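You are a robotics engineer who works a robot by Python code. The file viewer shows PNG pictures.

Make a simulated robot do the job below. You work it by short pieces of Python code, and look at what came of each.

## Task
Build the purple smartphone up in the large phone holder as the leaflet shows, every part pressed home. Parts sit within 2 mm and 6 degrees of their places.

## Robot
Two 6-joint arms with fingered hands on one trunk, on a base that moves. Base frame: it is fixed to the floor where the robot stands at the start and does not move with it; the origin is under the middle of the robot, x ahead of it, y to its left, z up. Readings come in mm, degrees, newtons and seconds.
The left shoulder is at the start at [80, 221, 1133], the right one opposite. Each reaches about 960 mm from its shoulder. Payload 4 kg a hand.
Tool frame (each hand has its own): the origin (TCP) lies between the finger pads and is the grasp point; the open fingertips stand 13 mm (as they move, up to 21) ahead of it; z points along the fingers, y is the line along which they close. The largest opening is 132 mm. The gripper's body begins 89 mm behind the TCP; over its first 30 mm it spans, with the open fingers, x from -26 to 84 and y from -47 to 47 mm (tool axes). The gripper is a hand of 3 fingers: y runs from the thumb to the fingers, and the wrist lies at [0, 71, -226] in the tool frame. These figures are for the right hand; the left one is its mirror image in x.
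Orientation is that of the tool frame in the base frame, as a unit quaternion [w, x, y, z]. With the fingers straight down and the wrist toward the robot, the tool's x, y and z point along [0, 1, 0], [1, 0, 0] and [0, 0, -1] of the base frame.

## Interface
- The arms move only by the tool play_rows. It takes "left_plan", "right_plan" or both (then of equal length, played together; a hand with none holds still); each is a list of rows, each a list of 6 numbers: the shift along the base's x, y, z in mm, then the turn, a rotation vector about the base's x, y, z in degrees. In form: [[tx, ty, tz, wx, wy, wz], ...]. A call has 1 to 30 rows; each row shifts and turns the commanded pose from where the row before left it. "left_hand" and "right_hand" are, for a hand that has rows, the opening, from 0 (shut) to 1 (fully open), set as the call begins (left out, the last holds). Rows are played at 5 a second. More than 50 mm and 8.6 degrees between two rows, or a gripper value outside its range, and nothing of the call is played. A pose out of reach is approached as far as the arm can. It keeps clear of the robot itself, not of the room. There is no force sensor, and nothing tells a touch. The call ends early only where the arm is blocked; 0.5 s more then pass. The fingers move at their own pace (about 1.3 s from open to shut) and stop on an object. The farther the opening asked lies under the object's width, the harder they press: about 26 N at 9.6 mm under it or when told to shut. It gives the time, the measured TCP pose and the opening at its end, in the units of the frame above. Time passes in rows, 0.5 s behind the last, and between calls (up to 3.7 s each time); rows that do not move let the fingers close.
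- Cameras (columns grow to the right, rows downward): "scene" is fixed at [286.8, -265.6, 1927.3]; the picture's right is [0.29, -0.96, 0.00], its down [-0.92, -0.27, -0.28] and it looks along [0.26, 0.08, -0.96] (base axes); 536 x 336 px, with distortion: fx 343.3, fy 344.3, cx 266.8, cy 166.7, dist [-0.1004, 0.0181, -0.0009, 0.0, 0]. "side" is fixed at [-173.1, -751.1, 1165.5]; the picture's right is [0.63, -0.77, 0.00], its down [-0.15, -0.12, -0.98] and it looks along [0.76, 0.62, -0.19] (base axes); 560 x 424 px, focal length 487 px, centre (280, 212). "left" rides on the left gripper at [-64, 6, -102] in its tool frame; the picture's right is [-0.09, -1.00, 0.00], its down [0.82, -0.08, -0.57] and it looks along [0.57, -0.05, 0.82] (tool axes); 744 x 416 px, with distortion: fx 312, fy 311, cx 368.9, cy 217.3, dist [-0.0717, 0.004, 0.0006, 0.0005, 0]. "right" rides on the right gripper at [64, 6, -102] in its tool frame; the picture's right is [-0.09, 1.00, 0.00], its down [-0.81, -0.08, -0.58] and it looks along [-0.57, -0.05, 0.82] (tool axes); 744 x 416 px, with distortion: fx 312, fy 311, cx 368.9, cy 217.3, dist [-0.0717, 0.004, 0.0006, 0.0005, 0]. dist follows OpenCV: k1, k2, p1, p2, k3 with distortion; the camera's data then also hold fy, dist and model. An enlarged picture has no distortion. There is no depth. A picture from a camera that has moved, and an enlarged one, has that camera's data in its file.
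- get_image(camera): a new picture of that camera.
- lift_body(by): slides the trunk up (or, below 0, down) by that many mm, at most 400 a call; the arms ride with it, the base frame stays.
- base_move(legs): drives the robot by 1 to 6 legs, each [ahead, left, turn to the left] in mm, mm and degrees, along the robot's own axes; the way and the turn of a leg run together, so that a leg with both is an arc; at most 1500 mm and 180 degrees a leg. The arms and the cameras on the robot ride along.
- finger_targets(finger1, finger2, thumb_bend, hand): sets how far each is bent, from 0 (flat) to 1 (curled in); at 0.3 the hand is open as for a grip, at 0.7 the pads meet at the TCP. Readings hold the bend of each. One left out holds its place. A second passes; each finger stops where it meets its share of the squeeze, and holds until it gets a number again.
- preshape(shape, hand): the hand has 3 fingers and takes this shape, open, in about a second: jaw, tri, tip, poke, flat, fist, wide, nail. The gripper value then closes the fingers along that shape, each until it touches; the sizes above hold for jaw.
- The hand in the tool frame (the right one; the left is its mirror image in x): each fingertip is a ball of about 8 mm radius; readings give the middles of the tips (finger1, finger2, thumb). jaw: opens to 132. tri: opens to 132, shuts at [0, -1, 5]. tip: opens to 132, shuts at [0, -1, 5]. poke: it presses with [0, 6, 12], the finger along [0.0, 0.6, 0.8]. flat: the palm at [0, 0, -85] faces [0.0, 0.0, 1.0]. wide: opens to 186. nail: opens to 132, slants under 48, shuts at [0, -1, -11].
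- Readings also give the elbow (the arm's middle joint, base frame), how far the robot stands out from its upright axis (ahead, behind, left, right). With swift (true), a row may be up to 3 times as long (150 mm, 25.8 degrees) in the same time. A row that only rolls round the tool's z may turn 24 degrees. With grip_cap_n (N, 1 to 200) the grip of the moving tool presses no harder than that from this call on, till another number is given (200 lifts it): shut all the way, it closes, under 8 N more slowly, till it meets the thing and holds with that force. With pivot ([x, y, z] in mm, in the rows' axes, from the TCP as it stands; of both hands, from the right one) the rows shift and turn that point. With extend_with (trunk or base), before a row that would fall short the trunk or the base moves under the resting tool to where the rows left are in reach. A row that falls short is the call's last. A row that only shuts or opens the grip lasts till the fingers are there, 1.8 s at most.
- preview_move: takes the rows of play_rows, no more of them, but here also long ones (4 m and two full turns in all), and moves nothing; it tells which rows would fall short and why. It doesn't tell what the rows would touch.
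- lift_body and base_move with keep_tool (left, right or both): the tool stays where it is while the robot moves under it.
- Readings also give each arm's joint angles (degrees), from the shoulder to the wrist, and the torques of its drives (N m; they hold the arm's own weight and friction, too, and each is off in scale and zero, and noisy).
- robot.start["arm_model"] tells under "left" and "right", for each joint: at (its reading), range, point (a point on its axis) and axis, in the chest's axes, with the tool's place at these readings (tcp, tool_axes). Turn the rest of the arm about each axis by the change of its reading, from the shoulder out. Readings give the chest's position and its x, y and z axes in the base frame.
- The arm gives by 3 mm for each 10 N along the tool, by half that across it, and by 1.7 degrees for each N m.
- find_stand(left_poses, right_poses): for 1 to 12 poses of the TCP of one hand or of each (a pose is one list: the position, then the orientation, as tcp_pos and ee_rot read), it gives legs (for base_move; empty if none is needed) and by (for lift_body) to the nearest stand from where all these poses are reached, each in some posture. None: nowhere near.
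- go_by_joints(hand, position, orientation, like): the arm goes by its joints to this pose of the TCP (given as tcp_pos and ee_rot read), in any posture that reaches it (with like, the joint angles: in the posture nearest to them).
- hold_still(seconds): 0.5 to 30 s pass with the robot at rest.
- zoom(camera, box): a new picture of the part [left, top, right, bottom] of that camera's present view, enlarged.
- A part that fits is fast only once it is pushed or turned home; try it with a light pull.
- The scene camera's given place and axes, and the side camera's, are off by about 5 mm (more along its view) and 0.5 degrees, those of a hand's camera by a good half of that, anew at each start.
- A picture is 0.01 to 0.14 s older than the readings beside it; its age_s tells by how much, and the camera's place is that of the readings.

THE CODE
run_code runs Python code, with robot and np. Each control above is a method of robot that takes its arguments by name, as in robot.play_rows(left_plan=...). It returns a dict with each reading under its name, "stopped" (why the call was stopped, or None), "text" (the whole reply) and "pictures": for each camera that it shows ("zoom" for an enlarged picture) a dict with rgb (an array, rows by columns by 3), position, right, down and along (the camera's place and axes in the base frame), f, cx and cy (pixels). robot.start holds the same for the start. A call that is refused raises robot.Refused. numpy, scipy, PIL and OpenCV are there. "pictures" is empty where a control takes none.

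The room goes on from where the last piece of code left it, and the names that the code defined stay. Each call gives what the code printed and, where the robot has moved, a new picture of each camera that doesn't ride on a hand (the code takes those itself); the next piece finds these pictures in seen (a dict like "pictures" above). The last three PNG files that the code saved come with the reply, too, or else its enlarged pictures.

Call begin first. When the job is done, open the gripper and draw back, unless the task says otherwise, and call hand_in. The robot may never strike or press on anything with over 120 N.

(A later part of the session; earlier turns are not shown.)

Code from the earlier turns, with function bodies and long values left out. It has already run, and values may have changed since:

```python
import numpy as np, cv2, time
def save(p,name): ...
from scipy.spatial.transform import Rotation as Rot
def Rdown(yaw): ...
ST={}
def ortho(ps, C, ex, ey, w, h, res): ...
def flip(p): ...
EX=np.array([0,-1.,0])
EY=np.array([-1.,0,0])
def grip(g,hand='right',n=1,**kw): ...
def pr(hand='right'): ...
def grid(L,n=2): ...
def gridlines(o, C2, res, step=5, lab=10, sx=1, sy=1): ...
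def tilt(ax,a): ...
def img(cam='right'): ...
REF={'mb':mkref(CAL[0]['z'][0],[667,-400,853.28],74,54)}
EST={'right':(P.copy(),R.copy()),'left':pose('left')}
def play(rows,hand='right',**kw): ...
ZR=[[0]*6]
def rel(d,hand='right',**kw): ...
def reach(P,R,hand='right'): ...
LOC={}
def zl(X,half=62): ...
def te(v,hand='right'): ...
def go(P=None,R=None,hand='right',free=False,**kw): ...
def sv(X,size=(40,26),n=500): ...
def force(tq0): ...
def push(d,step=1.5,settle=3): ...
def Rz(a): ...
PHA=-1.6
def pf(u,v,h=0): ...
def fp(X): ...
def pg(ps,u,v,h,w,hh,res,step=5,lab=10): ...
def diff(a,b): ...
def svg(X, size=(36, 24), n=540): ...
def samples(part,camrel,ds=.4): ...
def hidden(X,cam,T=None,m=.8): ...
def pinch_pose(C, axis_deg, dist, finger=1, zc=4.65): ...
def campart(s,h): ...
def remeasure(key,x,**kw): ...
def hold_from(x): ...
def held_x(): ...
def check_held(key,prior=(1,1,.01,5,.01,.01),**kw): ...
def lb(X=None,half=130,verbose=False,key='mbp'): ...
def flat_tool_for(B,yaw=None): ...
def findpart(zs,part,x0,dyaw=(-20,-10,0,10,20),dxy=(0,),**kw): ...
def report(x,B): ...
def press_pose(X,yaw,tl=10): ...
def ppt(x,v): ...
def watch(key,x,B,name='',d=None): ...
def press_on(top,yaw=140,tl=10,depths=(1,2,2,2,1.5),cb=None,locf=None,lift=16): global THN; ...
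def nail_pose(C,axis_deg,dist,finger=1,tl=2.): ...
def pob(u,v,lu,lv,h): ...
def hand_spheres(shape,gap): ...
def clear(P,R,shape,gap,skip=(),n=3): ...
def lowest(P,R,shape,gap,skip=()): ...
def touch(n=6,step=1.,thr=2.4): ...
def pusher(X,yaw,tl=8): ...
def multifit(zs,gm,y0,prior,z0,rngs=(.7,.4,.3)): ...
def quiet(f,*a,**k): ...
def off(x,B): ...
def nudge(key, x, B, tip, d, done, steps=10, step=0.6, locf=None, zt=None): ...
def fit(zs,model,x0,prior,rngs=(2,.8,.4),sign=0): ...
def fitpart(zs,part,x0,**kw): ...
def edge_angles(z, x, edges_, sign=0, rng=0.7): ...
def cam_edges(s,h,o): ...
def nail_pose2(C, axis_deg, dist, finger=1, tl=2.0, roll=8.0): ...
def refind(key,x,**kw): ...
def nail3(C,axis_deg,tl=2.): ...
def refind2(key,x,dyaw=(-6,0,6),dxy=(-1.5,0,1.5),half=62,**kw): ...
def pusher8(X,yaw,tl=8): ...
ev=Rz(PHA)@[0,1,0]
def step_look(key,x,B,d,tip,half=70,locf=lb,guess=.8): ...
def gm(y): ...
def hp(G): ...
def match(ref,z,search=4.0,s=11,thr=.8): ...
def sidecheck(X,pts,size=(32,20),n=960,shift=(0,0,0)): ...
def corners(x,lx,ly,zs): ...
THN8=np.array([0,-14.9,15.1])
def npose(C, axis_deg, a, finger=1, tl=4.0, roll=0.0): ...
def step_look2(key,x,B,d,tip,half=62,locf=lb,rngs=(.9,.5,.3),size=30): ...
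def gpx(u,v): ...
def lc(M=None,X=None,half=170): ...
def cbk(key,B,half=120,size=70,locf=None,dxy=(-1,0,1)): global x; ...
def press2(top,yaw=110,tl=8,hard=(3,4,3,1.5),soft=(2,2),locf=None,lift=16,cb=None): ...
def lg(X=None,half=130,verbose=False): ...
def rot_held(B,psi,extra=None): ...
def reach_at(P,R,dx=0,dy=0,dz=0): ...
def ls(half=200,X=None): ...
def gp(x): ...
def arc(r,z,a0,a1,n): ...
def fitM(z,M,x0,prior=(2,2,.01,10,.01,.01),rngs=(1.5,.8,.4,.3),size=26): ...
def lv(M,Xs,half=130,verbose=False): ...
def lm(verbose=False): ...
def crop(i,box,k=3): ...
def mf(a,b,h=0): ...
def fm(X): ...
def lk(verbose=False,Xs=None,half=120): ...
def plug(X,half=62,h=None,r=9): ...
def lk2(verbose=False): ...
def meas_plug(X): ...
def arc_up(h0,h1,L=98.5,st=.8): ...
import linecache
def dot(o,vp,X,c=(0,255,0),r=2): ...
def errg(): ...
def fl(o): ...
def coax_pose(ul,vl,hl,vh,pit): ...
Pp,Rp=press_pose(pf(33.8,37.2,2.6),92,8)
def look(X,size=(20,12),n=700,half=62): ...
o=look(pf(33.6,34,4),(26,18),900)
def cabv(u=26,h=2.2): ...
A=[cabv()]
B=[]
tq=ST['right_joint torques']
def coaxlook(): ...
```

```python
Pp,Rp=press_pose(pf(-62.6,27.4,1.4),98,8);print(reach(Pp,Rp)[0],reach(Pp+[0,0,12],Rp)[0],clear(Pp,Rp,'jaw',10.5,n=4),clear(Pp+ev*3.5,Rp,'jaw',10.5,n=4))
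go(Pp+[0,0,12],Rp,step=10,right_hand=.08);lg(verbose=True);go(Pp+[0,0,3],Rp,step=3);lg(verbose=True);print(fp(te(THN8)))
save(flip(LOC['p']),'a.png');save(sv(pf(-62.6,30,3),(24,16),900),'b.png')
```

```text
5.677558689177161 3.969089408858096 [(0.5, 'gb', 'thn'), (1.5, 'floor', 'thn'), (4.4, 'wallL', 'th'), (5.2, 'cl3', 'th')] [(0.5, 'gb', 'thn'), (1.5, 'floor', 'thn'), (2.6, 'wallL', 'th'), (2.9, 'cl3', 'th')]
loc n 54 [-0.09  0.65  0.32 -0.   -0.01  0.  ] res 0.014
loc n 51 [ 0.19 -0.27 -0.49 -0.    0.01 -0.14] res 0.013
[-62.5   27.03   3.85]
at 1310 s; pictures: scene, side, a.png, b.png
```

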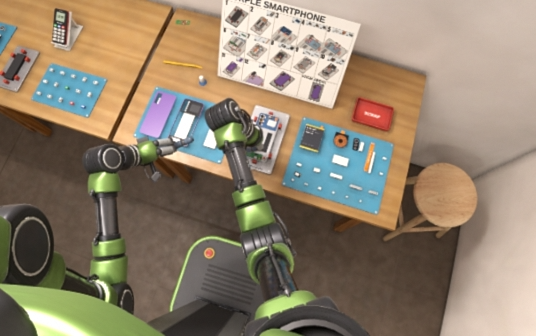

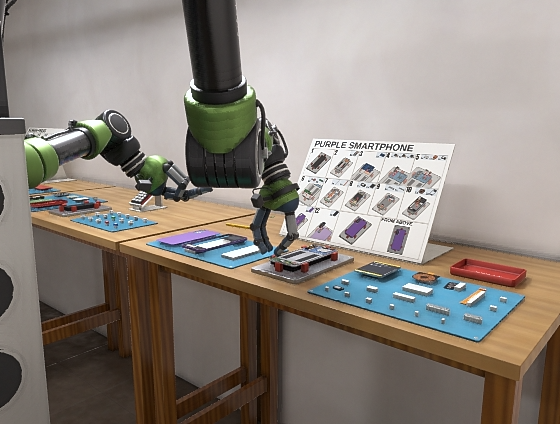

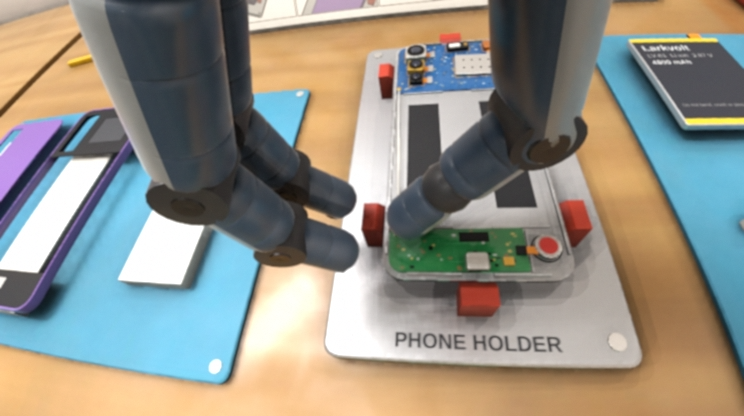

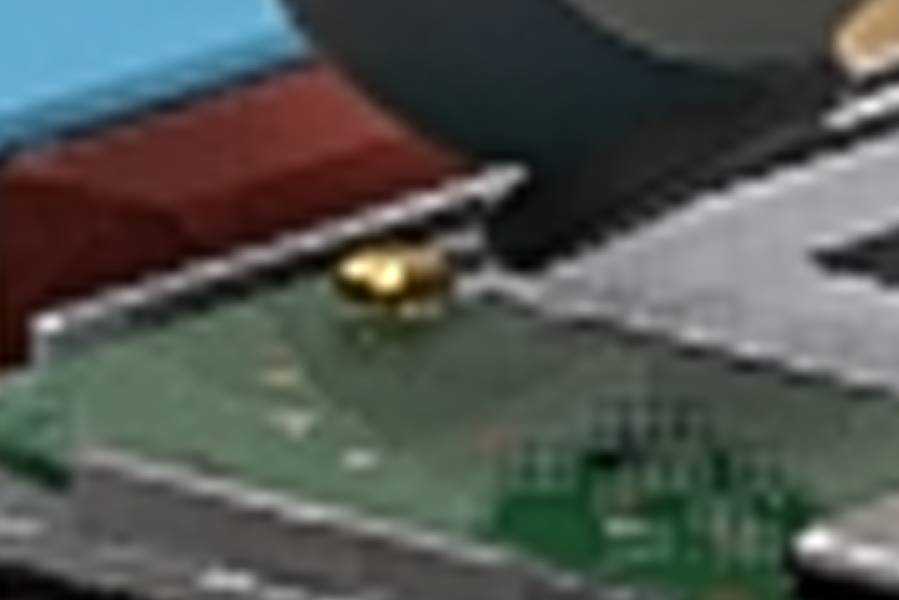

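```python
def goldpx(o):
    o=o.astype(int);m=((o[...,0]-o[...,2]>45)&(o[...,1]-o[...,2]>25)&(o[...,0]>=o[...,1])&(o[...,0]<o[...,1]*1.5));ys,xs=np.nonzero(m[60:220,60:340]);return (xs.mean()+60,ys.mean()+60) if len(xs) else None
def svp(): 
    o=sv(pf(-62.6,31.5,2),(14,9),420);return o
B=[svp()];print(goldpx(B[-1]));tq=ST['right_joint torques']
for d in ([0,0,-1.5],[0,0,-.9],list(ev*1.2),list(ev*1.0),list(ev*.7)):
    push(d,step=.7);lg();B.append(svp());print(fp(te(THN8)),round(force(tq),1),goldpx(B[-1]))
save(grid(B,3),'b.png');save(cabv(-35),'a.png')
```

```text
(np.float64(195.48914379352723), np.float64(94.41786153215895))
[-62.21  27.     2.59] 0.8 (np.float64(195.0312099187687), np.float64(94.30269345874305))
[-62.25  26.95   1.71] -1.0 (np.float64(192.29671361502346), np.float64(94.02863849765258))
[-62.58  28.23   1.34] 0.5 (np.float64(192.87122128174124), np.float64(95.92865779927449))
[-62.8   29.23   1.62] 0.8 (np.float64(187.0103305785124), np.float64(94.62190082644628))
[-62.76  29.21   1.54] -0.6 (np.float64(187.63993174061432), np.float64(95.15358361774744))
at 1316 s; pictures: scene, side, b.png, a.png
```

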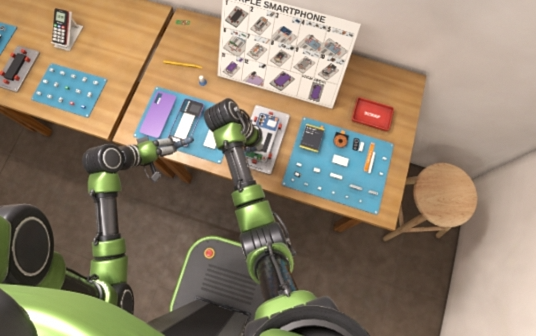

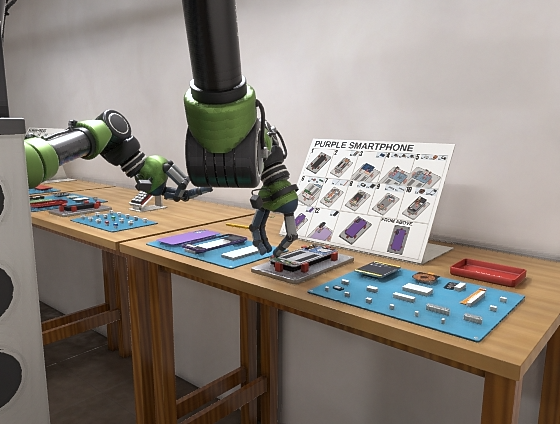

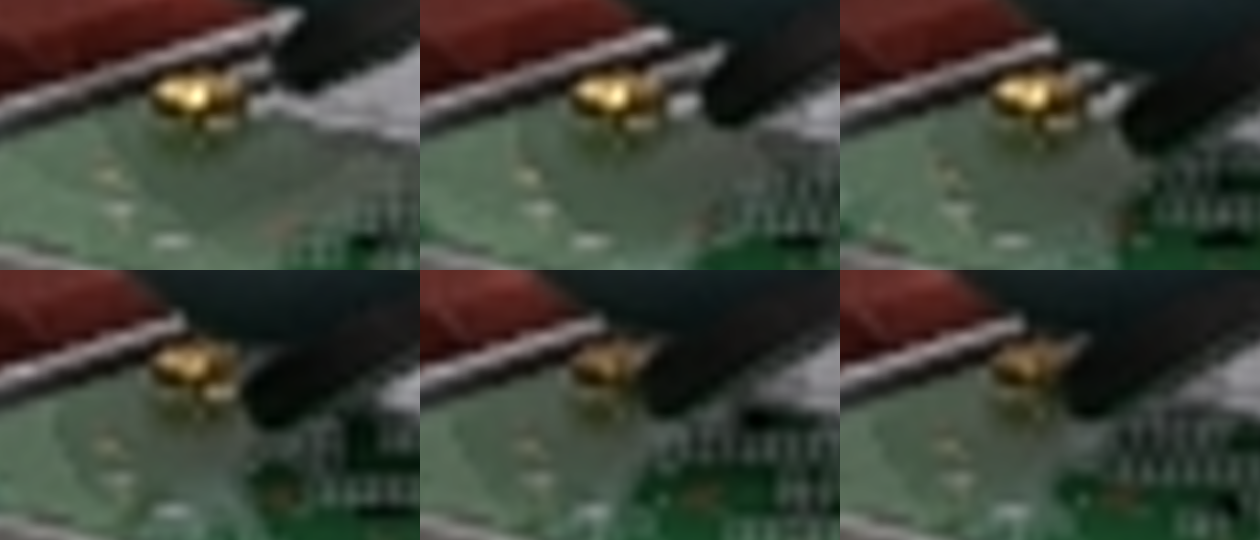

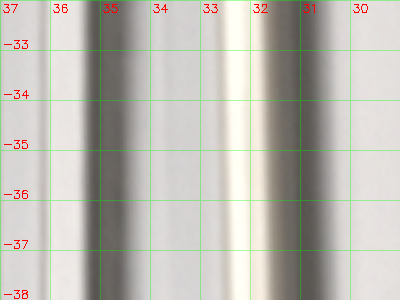

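```python
B=[svp()];A=[cabv(-35)]
for d in (list(ev*.9),list(ev*.8)):
    push(d,step=.7);lg();B.append(svp());A.append(cabv(-35));print(fp(te(THN8)),round(force(tq),1),goldpx(B[-1]))
save(grid(B,3),'b.png');save(grid(A,3),'a.png')
```

```text
[-63.14  30.53   1.89] -0.7 None
[-62.47  31.24   1.62] 0.5 (np.float64(155.675799086758), np.float64(90.91324200913242))
at 1318 s; pictures: scene, side, b.png, a.png
```

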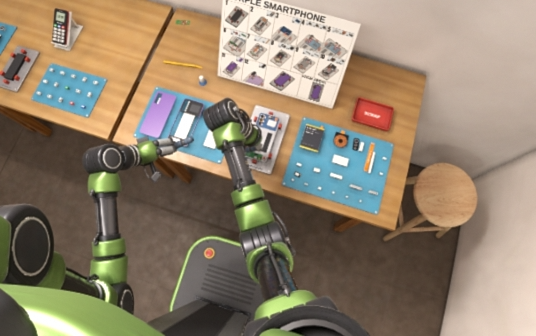

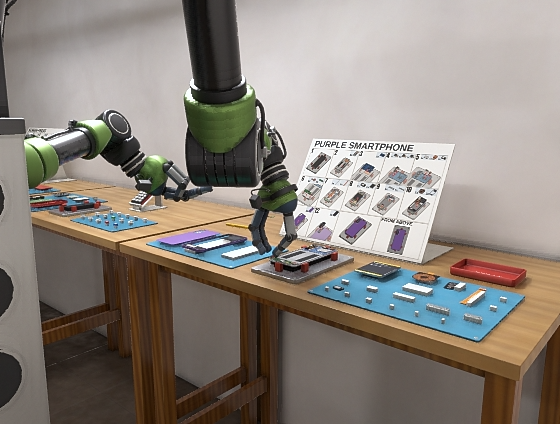

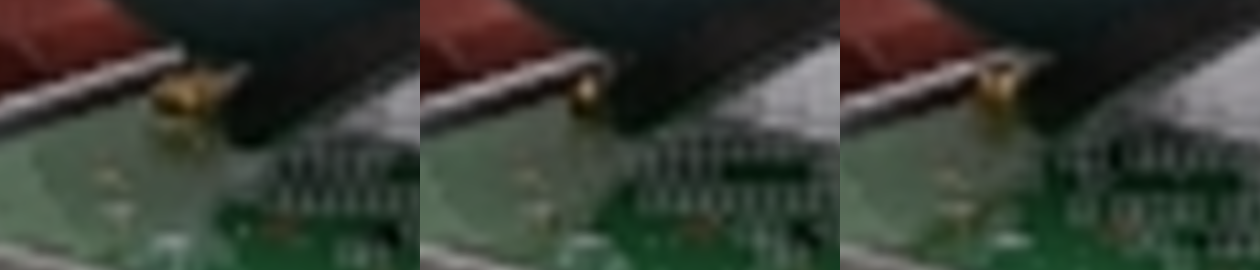

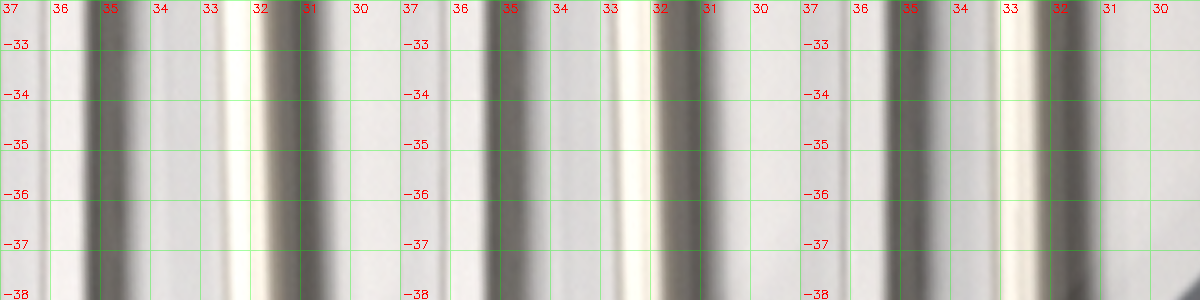

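```python
push(list(ev*.7),step=.7);lg();print(fp(te(THN8)));B=[svp()];A=[cabv(-35)]
push(list(-ev*2.5+[0,0,.6]),step=.9,settle=1);B.append(svp());push([0,0,8],step=3,settle=0)
go(pf(-35,28,24),Rdown(96),step=8,right_hand=.4);lc();B.append(svp());A.append(cabv(-35))
save(grid(B,3),'b.png');save(grid(A,2),'c.png');save(pg([zl(pf(-63.2,33,1.6),62)],-63,31,1.6,16,16,.032,1,5),'a.png')
```

```text
[-63.1   32.56   2.05]
at 1322 s; pictures: scene, side, b.png, c.png, a.png
```

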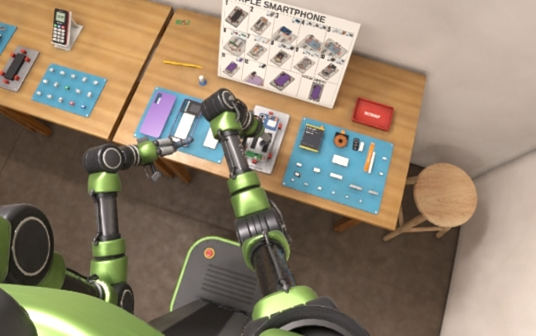

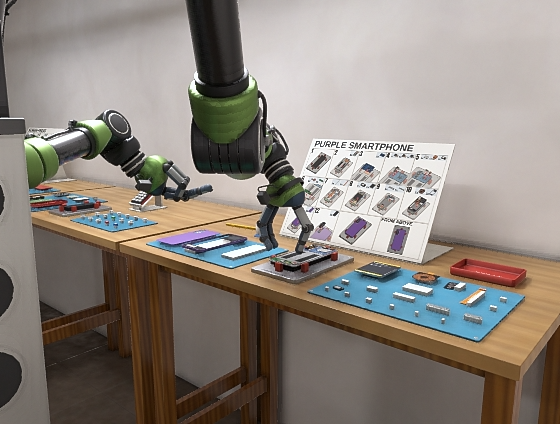

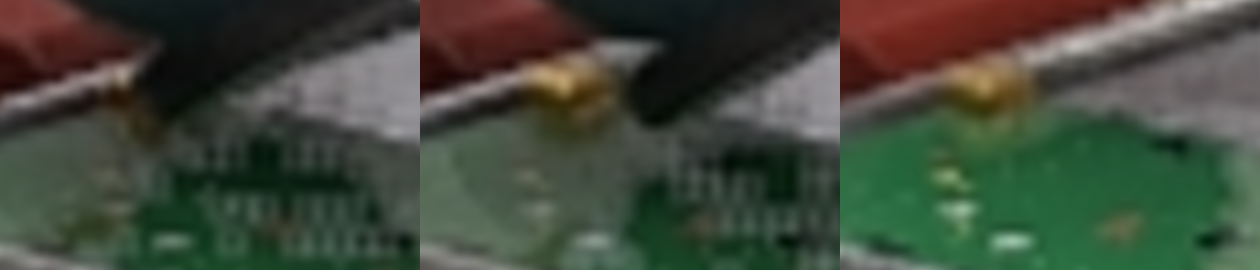

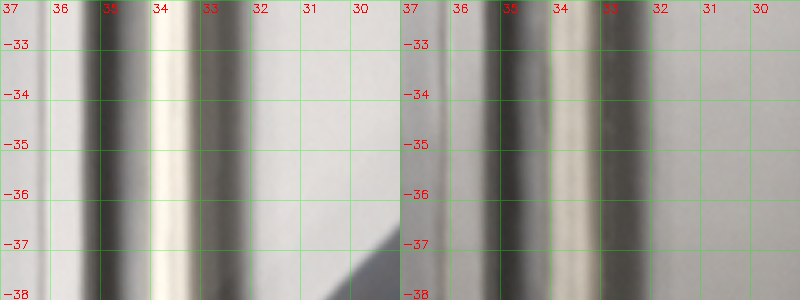

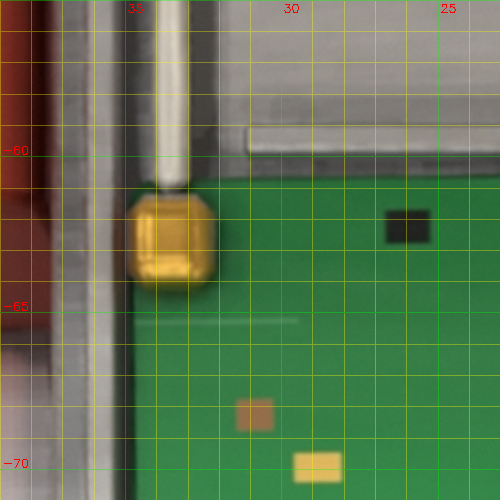

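```python
B=[]
def cbs(): B.append(svp())
press2(pf(-62.8,33.8,2.2),yaw=98,tl=8,hard=(1.5,1.5,2,2),soft=None,locf=lg,cb=cbs,lift=10)
go(pf(-35,28,24),Rdown(96),step=8,right_hand=.4);lc();B.append(svp())
save(grid(B,2),'b.png');save(pg([zl(pf(-63.2,33,1.6),62)],-63,31,1.6,16,16,.032,1,5),'a.png')
```

```text
2.6 4.3 6.8 11.2
at 1336 s; pictures: scene, side, b.png, a.png
```

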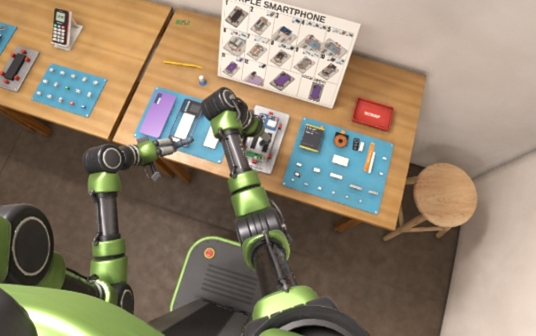

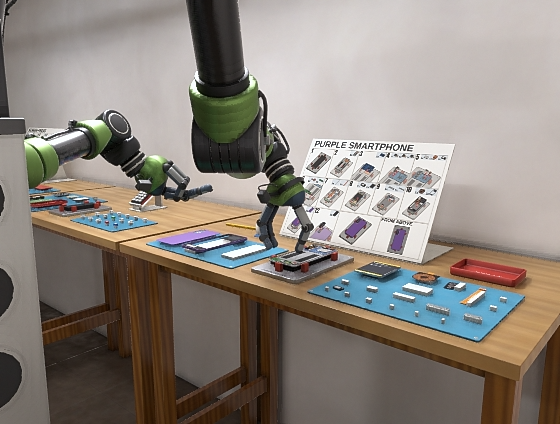

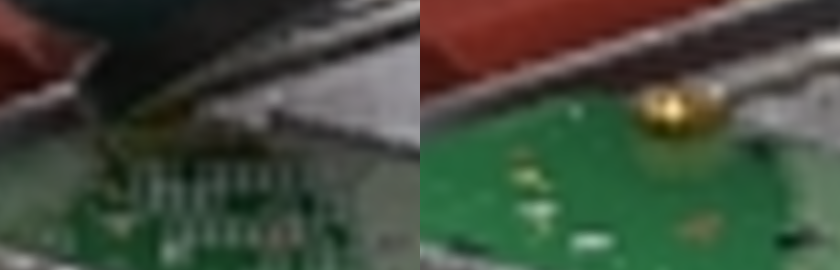

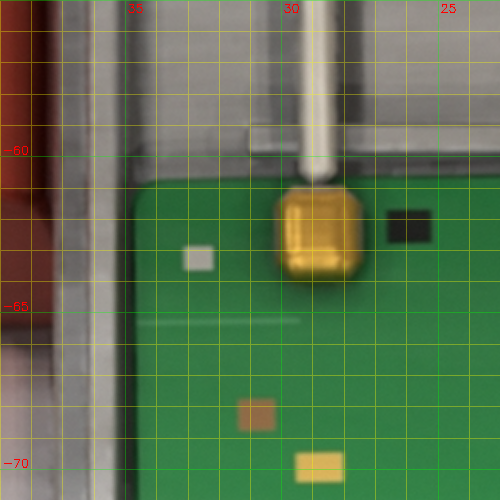

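```python
zU=zl(pf(32.6,33,1.6),62)
Pp,Rp=press_pose(pf(-62.6,25.4,1.5),98,8)
go(Pp+[0,0,10],Rp,step=10,right_hand=.08);lg();go(Pp+[0,0,3],Rp,step=3);lg();print(fp(te(THN8)))
push(list(Pp-EST['right'][0]),step=1);lg();print(fp(te(THN8)));B=[svp()];A=[]
for k in range(8):
    c=fp(te(THN8));rem=31.9-c[1]
    if rem<.35: break
    push(list(ev*min(rem,2.0 if rem>3 else 1.0)+[0,0,np.clip(1.5-c[2],-.3,.3)]),step=.7);lg();print(fp(te(THN8)));B.append(svp())
A=[cabv(-35)]
push(list(-ev*2+[0,0,.6]),step=.9,settle=1);push([0,0,8],step=3,settle=0)
go(pf(-35,28,24),Rdown(96),step=8,right_hand=.4);lc()
save(grid((B+B[-1:]*6)[:6],3),'b.png');save(grid([pg([zl(pf(32.6,33,1.6),62)],33,31,1.6,16,16,.032,1,5),pg([zl(pf(-63.2,33,1.6),62)],-63,31,1.6,16,16,.032,1,5)]),'a.png')
for yaw in (150,160,170,180):
    print(yaw,[round(float(reach(*press_pose(pf(u,33,2.6),yaw,8))[0]),1) for u in (-55,-15,25)])
```

```text
[-62.68  25.15   4.28]
[-62.72  25.59   1.57]
[-63.45  27.67   1.15]
[-63.48  30.2    1.68]
[-63.64  30.6    1.01]
[-63.81  32.08   1.73]
150 [30.4, 33.6, 37.3]
160 [34.8, 37.8, 41.3]
170 [36.2, 34.4, 33.1]
180 [25.6, 23.5, 21.9]
at 1350 s; pictures: scene, side, b.png, a.png
```

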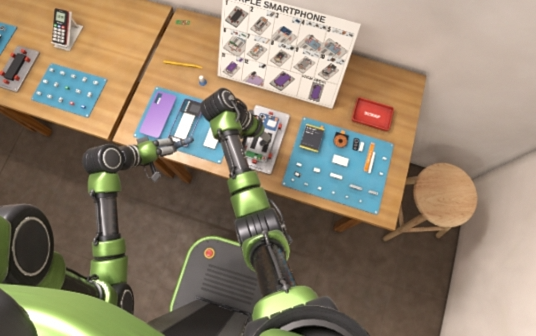

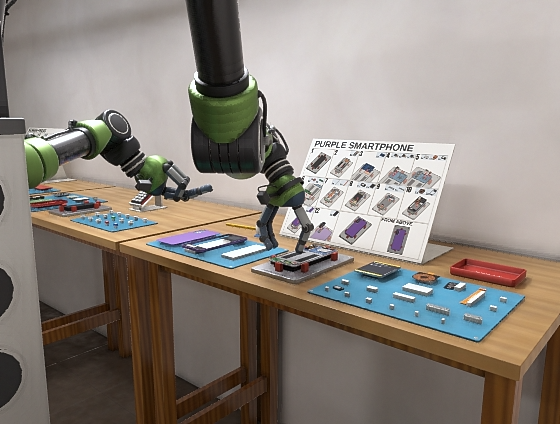

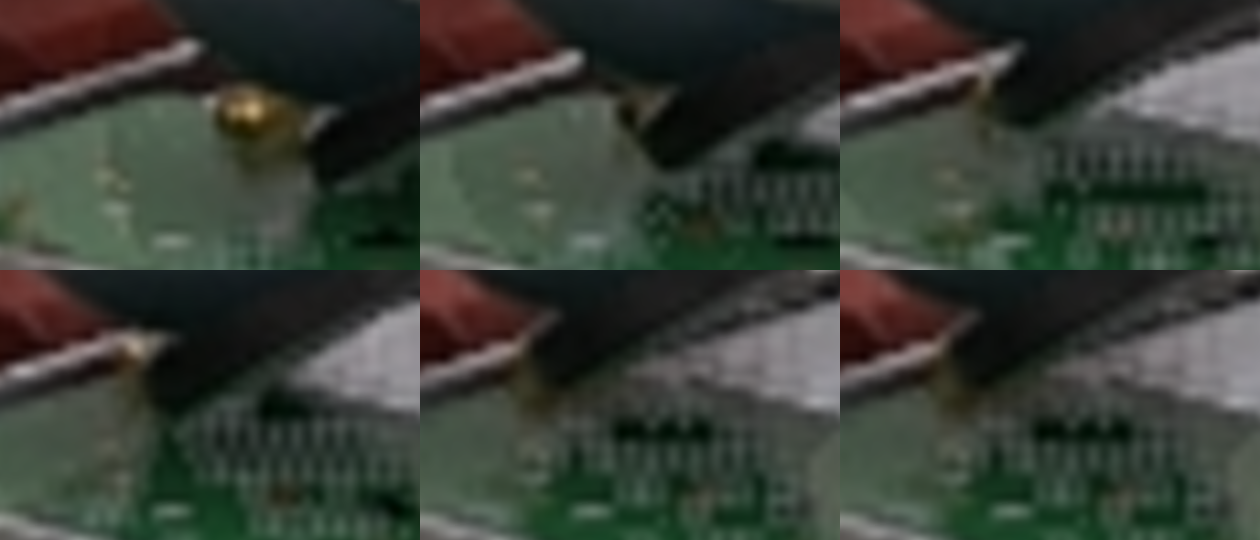

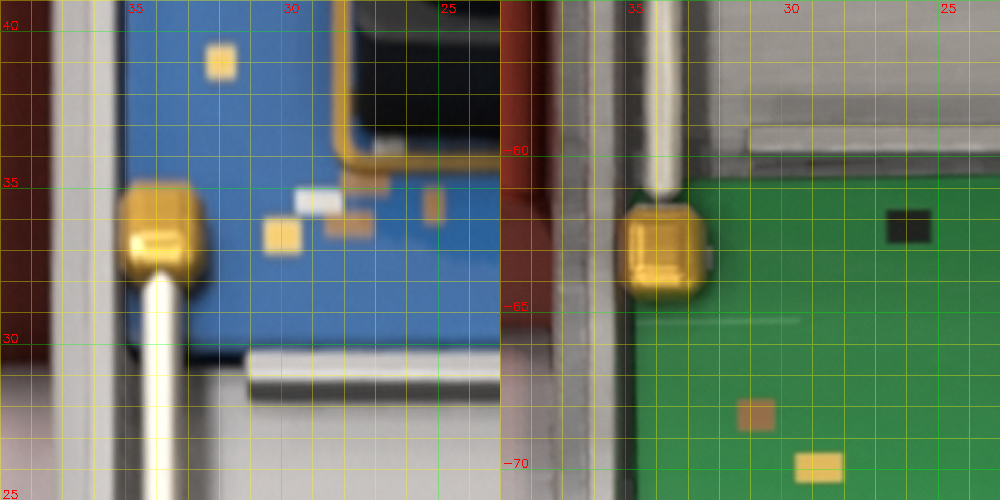

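```python
top=pf(-15,33.2,2.6);Pp,Rp=press_pose(top,178.4,8)
go(Pp+[0,0,16],Rp,step=10,astep=8,right_hand=.08);ls();print(fp(te(THN8)));ls();print(fp(te(THN8)))
go(Pp+[0,0,3],Rp,step=5);ls();print(fp(te(THN8)))
save(flip(LOC['p']),'a.png');save(sv(top+[0,0,2],(24,16),900),'b.png')
```

```text
[-14.56  32.77  18.85]
[-14.56  32.77  18.85]
[-15.38  33.13   5.32]
at 1354 s; pictures: scene, side, a.png, b.png
```

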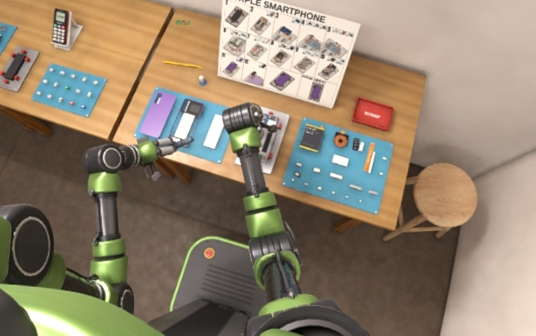

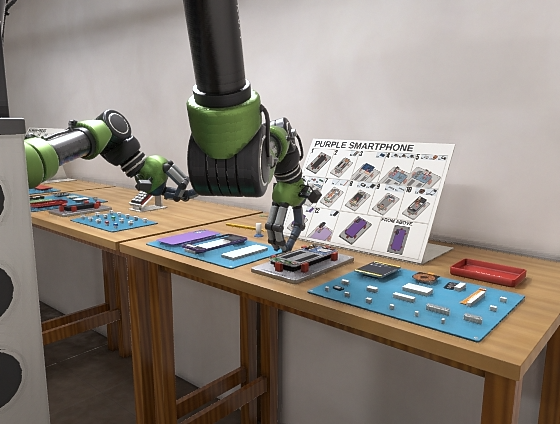

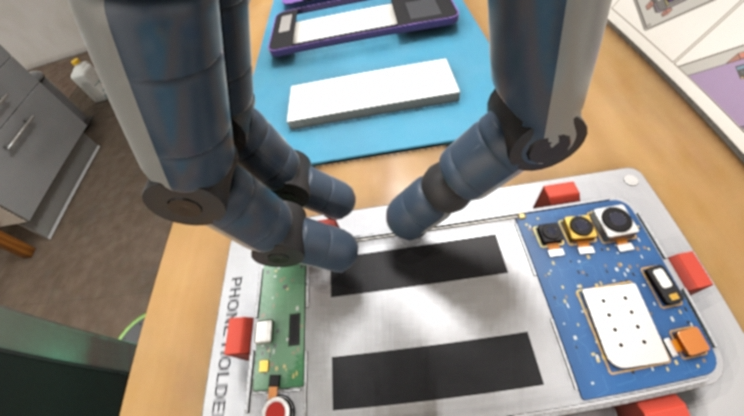

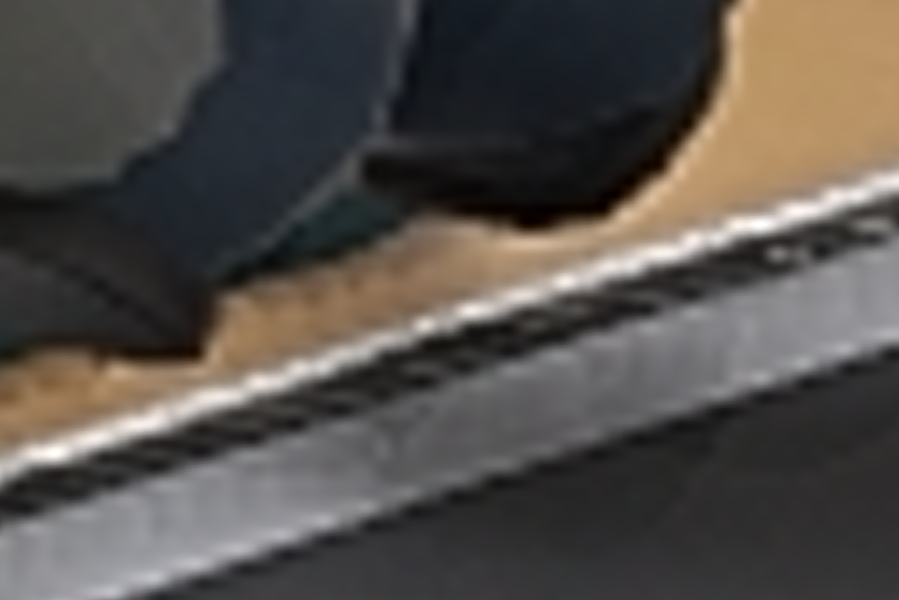

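```python
A=[];B=[]
def cx():
    keep=EST['right'];ls();A.append(pg([zl(pf(32.6,33,1.6),62)],31,32,1.6,10,12,.035,1,5));B.append(sv(top+[0,0,1],(18,10),400));t=fp(te(THN8));EST['right']=keep;return t
print(cx());tq=ST['right_joint torques'];e=top-te(THN8);push(list(e*[.7,.7,1]),step=1);print(cx(),round(force(tq),1));tot=0
for d in (1.2,1.2,1.5,1.5):
    push([0,0,-d],step=1);tot+=d;print(cx(),round(force(tq),1))
push([0,0,tot+2.5],step=2);print(cx());ls();rel([0,0,8],step=4);print(cx())
save(grid(A,4),'a.png');save(grid(B,4),'b.png')
```

```text
[-15.38  33.13   5.32]
[-15.22  32.81   2.43] 1.0
[-15.17  33.33   1.74] 2.6
[-14.61  33.4    1.79] 4.7
[-14.18  33.47   1.57] 7.0
[-13.95  33.52   1.19] 10.2
[-15.18  33.11   5.12]
[-15.04  32.82  13.11]
at 1364 s; pictures: scene, side, a.png, b.png
```

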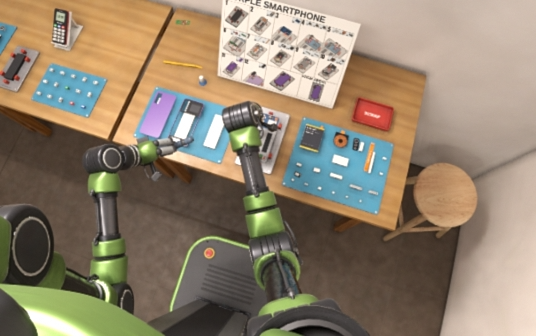

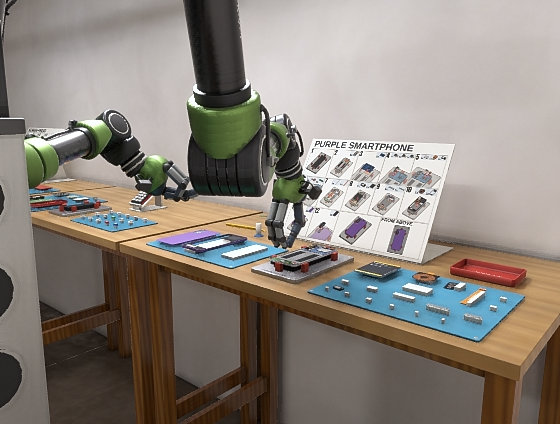

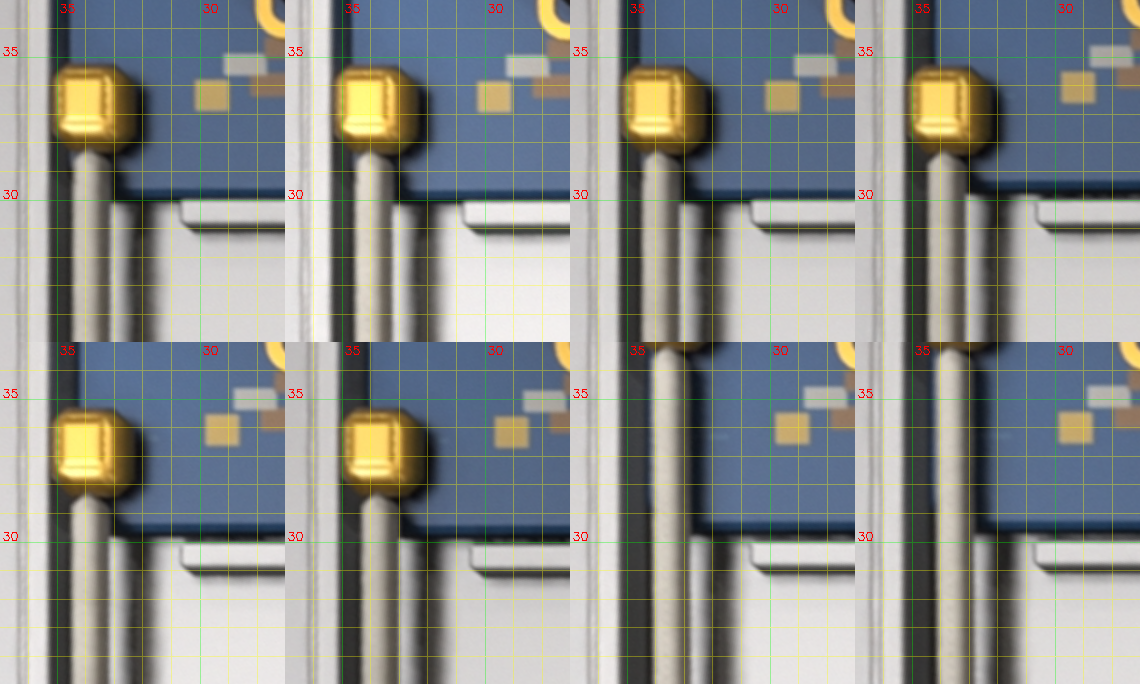

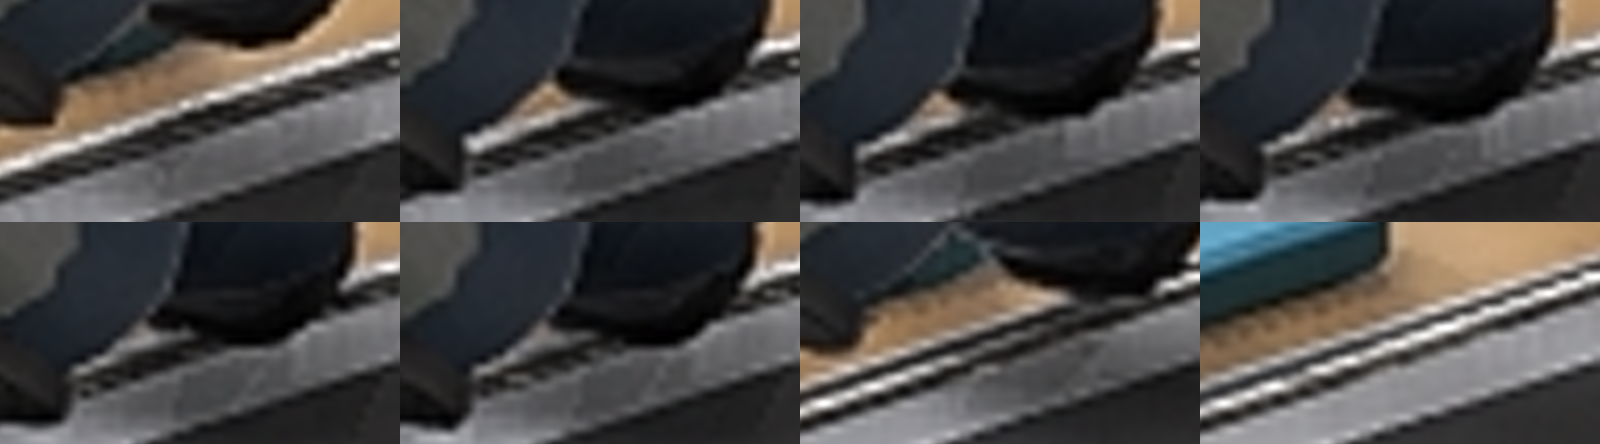

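```python
pr()
go(pf(5,10,26),Rdown(110),step=10,astep=8,right_hand=.5);pr()
def board_off(key='mbp',lf=None):
    (lf or ls)();P1,R1=EST['right'];lb(None,130,False,key);P2,R2=EST['right'];EST['right']=(P1,R1);Q=R1@R2.T
    C=REF[key]['C'];d=P1+Q@(C-P2)-C;print(key,'off',(Rz(-PHA)@d).round(2),'rot',Rot.from_matrix(Q).as_rotvec(degrees=True).round(2));return d
board_off();ls()
A=[pg([zl(pf(35,31,1.6),62)],35,31,1.6,16,16,.032,1,5),pg([zl(pf(-60,31,1.6),62)],-60,31,1.6,16,16,.032,1,5)]
save(grid(A),'a.png');save(pg([zl(pf(55,0,1.),150)],55,0,1.,80,56,.08,5,10),'b.png')
```

```text
[645.5, -101.6, 897.7] 11.0 jaw [0.67, 0.67, 0.66] [[12.1, 13.9, 5.2], [-11.9, 13.2, 6.0], [-0.6, -15.1, 3.9]]
[677.8, -126.1, 893.2] 65.4 jaw [0.5, 0.5, 0.5] [[12.1, 41.3, 5.8], [-12.3, 41.1, 5.8], [0.6, -41.3, 3.9]]
mbp off [ 0.51  0.04 -0.4 ] rot [ 0.04 -0.02  0.03]
at 1367 s; pictures: scene, side, a.png, b.png
```

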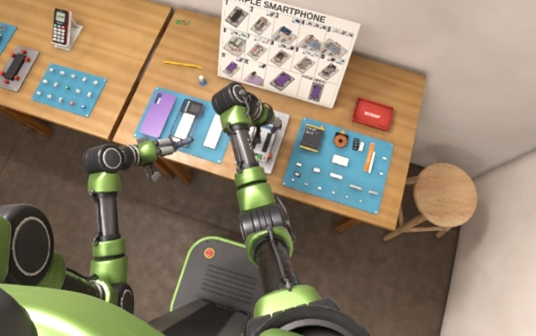

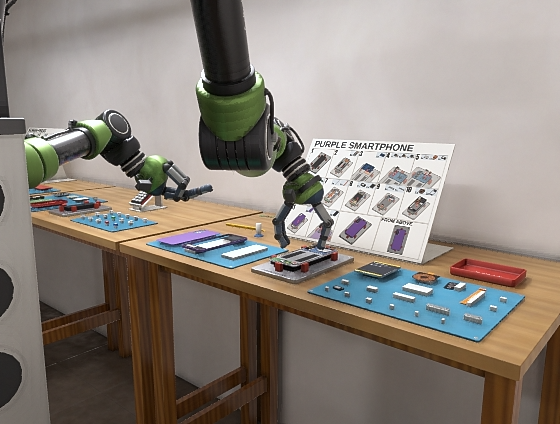

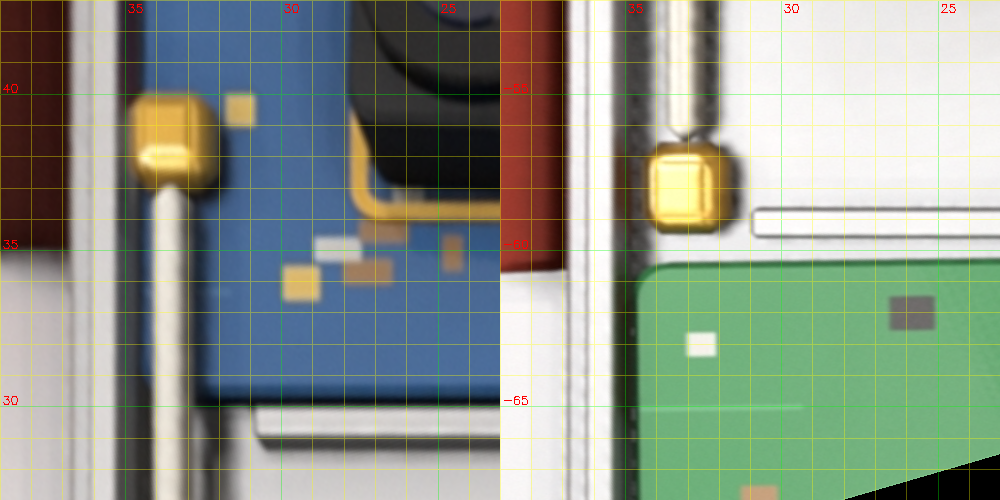

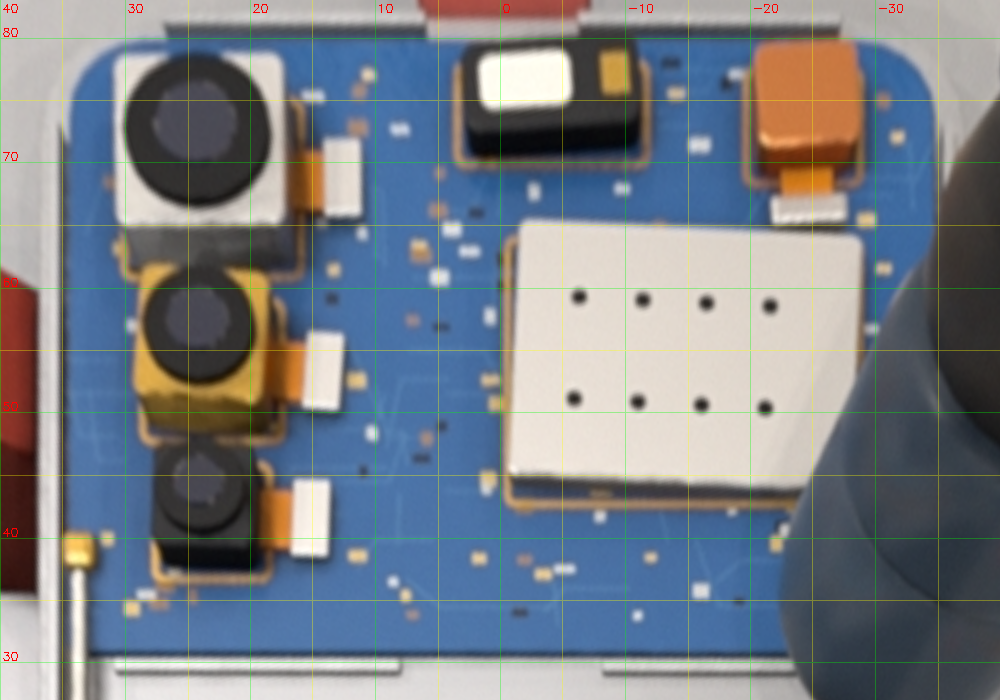

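```python
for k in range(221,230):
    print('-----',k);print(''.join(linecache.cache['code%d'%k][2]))
S,nm=hand_spheres('jaw',10.5);print(S[[i for i,n in enumerate(nm) if n=='thn']].round(2))
S,nm=hand_spheres('nail',10.5);print(S[[i for i,n in enumerate(nm) if n=='thn']].round(2));print(S[[i for i,n in enumerate(nm) if n=='f1n']].round(2))
save(A[0],'a.png')
```

```text
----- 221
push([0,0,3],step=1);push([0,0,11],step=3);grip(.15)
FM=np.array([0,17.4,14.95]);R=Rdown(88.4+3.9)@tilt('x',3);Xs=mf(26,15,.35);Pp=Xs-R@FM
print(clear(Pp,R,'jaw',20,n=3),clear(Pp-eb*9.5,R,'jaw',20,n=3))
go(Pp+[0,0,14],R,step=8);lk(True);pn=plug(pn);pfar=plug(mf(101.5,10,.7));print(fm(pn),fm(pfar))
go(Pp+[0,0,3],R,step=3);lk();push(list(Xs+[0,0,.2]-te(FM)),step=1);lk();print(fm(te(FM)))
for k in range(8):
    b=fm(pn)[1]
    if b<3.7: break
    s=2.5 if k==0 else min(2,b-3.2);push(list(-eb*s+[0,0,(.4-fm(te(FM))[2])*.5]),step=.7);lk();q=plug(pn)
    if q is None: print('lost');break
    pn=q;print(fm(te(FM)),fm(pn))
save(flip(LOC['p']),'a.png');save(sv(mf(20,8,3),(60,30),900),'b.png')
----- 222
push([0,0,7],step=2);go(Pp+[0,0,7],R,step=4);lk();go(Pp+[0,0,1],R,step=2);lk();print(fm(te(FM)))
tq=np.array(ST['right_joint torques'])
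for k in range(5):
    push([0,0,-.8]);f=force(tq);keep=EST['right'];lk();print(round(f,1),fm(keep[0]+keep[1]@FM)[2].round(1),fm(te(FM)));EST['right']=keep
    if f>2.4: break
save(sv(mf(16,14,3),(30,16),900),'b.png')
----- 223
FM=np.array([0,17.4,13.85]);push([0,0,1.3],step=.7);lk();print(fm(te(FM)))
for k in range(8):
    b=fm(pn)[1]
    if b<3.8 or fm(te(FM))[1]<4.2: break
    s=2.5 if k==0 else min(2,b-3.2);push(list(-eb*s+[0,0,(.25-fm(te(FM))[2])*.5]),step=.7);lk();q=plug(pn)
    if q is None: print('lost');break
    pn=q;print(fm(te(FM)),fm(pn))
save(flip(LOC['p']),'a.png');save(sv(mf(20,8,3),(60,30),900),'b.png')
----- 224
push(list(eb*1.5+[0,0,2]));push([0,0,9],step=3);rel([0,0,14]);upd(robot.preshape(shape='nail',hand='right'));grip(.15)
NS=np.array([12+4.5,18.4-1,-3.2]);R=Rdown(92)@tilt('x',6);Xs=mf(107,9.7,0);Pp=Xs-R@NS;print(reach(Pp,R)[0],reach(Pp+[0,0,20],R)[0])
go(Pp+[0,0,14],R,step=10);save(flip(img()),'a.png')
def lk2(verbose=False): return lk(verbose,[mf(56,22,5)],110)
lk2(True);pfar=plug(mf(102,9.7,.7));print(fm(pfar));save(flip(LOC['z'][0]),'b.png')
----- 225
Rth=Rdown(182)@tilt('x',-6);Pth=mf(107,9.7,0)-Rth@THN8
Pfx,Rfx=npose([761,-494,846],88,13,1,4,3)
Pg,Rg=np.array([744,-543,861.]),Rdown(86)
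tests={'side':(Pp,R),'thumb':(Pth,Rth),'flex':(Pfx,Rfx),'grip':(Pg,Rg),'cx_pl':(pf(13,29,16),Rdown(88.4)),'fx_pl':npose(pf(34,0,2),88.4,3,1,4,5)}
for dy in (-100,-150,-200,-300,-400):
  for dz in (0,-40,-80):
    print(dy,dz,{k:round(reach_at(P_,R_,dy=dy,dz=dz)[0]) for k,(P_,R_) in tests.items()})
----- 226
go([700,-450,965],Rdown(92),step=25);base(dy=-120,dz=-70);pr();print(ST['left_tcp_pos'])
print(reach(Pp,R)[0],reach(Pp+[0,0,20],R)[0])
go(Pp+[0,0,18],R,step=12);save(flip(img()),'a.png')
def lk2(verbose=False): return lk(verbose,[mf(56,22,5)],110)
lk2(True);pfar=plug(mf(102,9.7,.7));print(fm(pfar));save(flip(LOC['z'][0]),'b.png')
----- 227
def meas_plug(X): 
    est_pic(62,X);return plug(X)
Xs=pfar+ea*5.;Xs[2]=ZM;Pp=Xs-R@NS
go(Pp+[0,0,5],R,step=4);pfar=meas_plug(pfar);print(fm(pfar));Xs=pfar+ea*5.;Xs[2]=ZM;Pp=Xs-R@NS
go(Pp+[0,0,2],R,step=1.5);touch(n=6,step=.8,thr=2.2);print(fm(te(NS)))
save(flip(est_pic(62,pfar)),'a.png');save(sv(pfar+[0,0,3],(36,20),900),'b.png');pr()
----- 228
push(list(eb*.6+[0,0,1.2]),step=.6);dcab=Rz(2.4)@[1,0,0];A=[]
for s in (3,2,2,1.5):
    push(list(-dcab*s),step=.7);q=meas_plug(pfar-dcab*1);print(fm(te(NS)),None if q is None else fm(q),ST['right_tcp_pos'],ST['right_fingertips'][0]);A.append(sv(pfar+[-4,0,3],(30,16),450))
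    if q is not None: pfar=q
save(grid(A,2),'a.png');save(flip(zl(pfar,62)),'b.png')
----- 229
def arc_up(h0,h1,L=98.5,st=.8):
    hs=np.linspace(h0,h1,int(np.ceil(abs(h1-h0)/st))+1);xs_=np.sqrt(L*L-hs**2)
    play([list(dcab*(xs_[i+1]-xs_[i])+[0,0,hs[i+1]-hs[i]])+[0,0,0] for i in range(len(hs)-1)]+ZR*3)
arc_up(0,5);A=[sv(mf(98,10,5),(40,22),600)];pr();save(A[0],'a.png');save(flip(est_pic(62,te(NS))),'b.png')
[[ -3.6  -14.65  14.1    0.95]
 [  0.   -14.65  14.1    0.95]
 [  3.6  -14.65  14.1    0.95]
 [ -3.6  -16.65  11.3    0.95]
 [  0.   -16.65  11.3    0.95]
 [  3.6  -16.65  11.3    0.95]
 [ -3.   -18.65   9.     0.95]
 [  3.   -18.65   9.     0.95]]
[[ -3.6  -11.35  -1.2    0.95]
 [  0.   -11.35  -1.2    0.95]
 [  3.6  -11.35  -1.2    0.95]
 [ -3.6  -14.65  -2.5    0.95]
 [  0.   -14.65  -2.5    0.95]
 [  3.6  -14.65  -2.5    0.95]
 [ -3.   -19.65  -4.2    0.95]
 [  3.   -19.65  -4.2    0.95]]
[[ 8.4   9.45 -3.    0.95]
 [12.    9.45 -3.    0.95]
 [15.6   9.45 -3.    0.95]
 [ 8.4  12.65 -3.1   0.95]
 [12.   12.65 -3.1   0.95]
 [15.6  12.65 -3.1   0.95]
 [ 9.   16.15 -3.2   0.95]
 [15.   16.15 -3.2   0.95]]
at 1367 s; pictures: a.png
```

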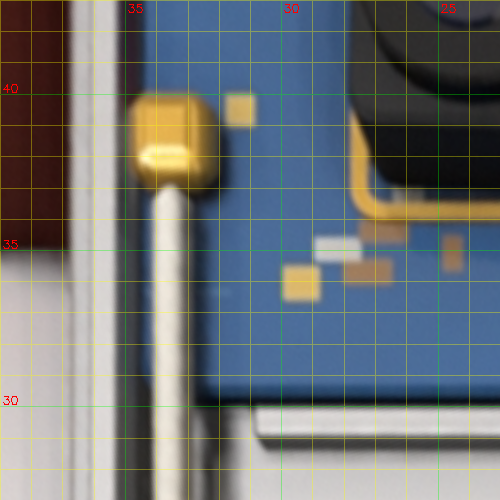

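```python
def presstest(g,cap,th,yaw=150,tl=8,ds=(1.5,1.5,1.5,1.5),ups=(1.5,1.5,1.5,1.5,2)):
    R=Rdown(yaw)@tilt('x',-tl);top=pf(-10,0,0);Pp=top-R@np.array(th)
    go(Pp+[0,0,6],R,step=10,astep=8);grip(g,grip_cap_n=cap);play(ZR*5);ls();push(list(Pp-EST['right'][0]),step=2);tq=ST['right_joint torques'];print('g',g,'cap',cap,ST['right_fingertips'])
    for d in list(-np.array(ds))+list(ups):
        push([0,0,d],step=1.5,settle=2);print(d,round(force(tq),1),ST['right_fingertips'][2],ST['right_finger_gap'],ST['right_bend'])
    play(ZR*5);print('rest',ST['right_fingertips']);rel([0,0,4])
presstest(.08,3,THN8)
presstest(0,26,[0,-6,15.1])
save(flip(img()),'a.png')
```

```text
g 0.08 cap 3 [[11.1, 13.9, 5.6], [-12.5, 13.7, 5.9], [0.8, -13.9, 4.0]]
-1.5 2.3 [0.8, -13.9, 4.0] 9.1 [0.67, 0.67, 0.67]
-1.5 6.9 [0.8, -13.9, 4.0] 10.6 [0.67, 0.67, 0.66]
-1.5 9.2 [0.8, -13.9, 4.0] 10.2 [0.67, 0.67, 0.67]
-1.5 11.7 [-0.1, -13.4, 4.6] 9.2 [0.67, 0.67, 0.67]
1.5 9.8 [-0.4, -13.9, 4.0] 9.1 [0.67, 0.67, 0.67]
1.5 4.2 [-0.4, -13.9, 4.0] 9.3 [0.67, 0.67, 0.67]
1.5 3.3 [-0.5, -15.3, 5.1] 9.4 [0.67, 0.67, 0.67]
1.5 3.0 [-1.0, -15.8, 4.9] 8.5 [0.67, 0.67, 0.67]
2 -1.0 [0.2, -15.2, 4.2] 9.4 [0.67, 0.67, 0.67]
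rest [[11.1, 13.9, 5.6], [-12.5, 13.7, 5.9], [0.0, -14.7, 4.0]]
g 0 cap 26 [[11.1, 0.9, 3.8], [-11.9, 2.1, 4.5], [-0.6, -0.6, 1.4]]
-1.5 -0.9 [-0.6, -0.6, 1.4] 0.0 [0.73, 0.73, 0.72]
-1.5 0.3 [-0.6, -0.6, 1.4] 0.0 [0.73, 0.73, 0.72]
-1.5 3.0 [-0.6, -0.6, 1.4] 0.0 [0.73, 0.73, 0.72]
-1.5 5.8 [0.1, -2.2, 1.2] 0.0 [0.73, 0.73, 0.72]
1.5 3.5 [-0.1, -1.1, 1.4] 0.0 [0.73, 0.73, 0.73]
1.5 0.3 [-0.1, -1.1, 1.4] 0.0 [0.73, 0.73, 0.73]
1.5 -0.9 [-0.1, -1.1, 1.4] 0.0 [0.73, 0.73, 0.73]
1.5 -0.4 [-0.1, -1.1, 1.4] 0.0 [0.73, 0.73, 0.73]
2 -0.7 [-0.1, -1.1, 1.4] 0.0 [0.73, 0.73, 0.73]
rest [[11.8, 0.2, 4.1], [-11.7, 0.9, 2.9], [-0.1, -1.1, 1.4]]
at 1400 s; pictures: scene, side, a.png
```

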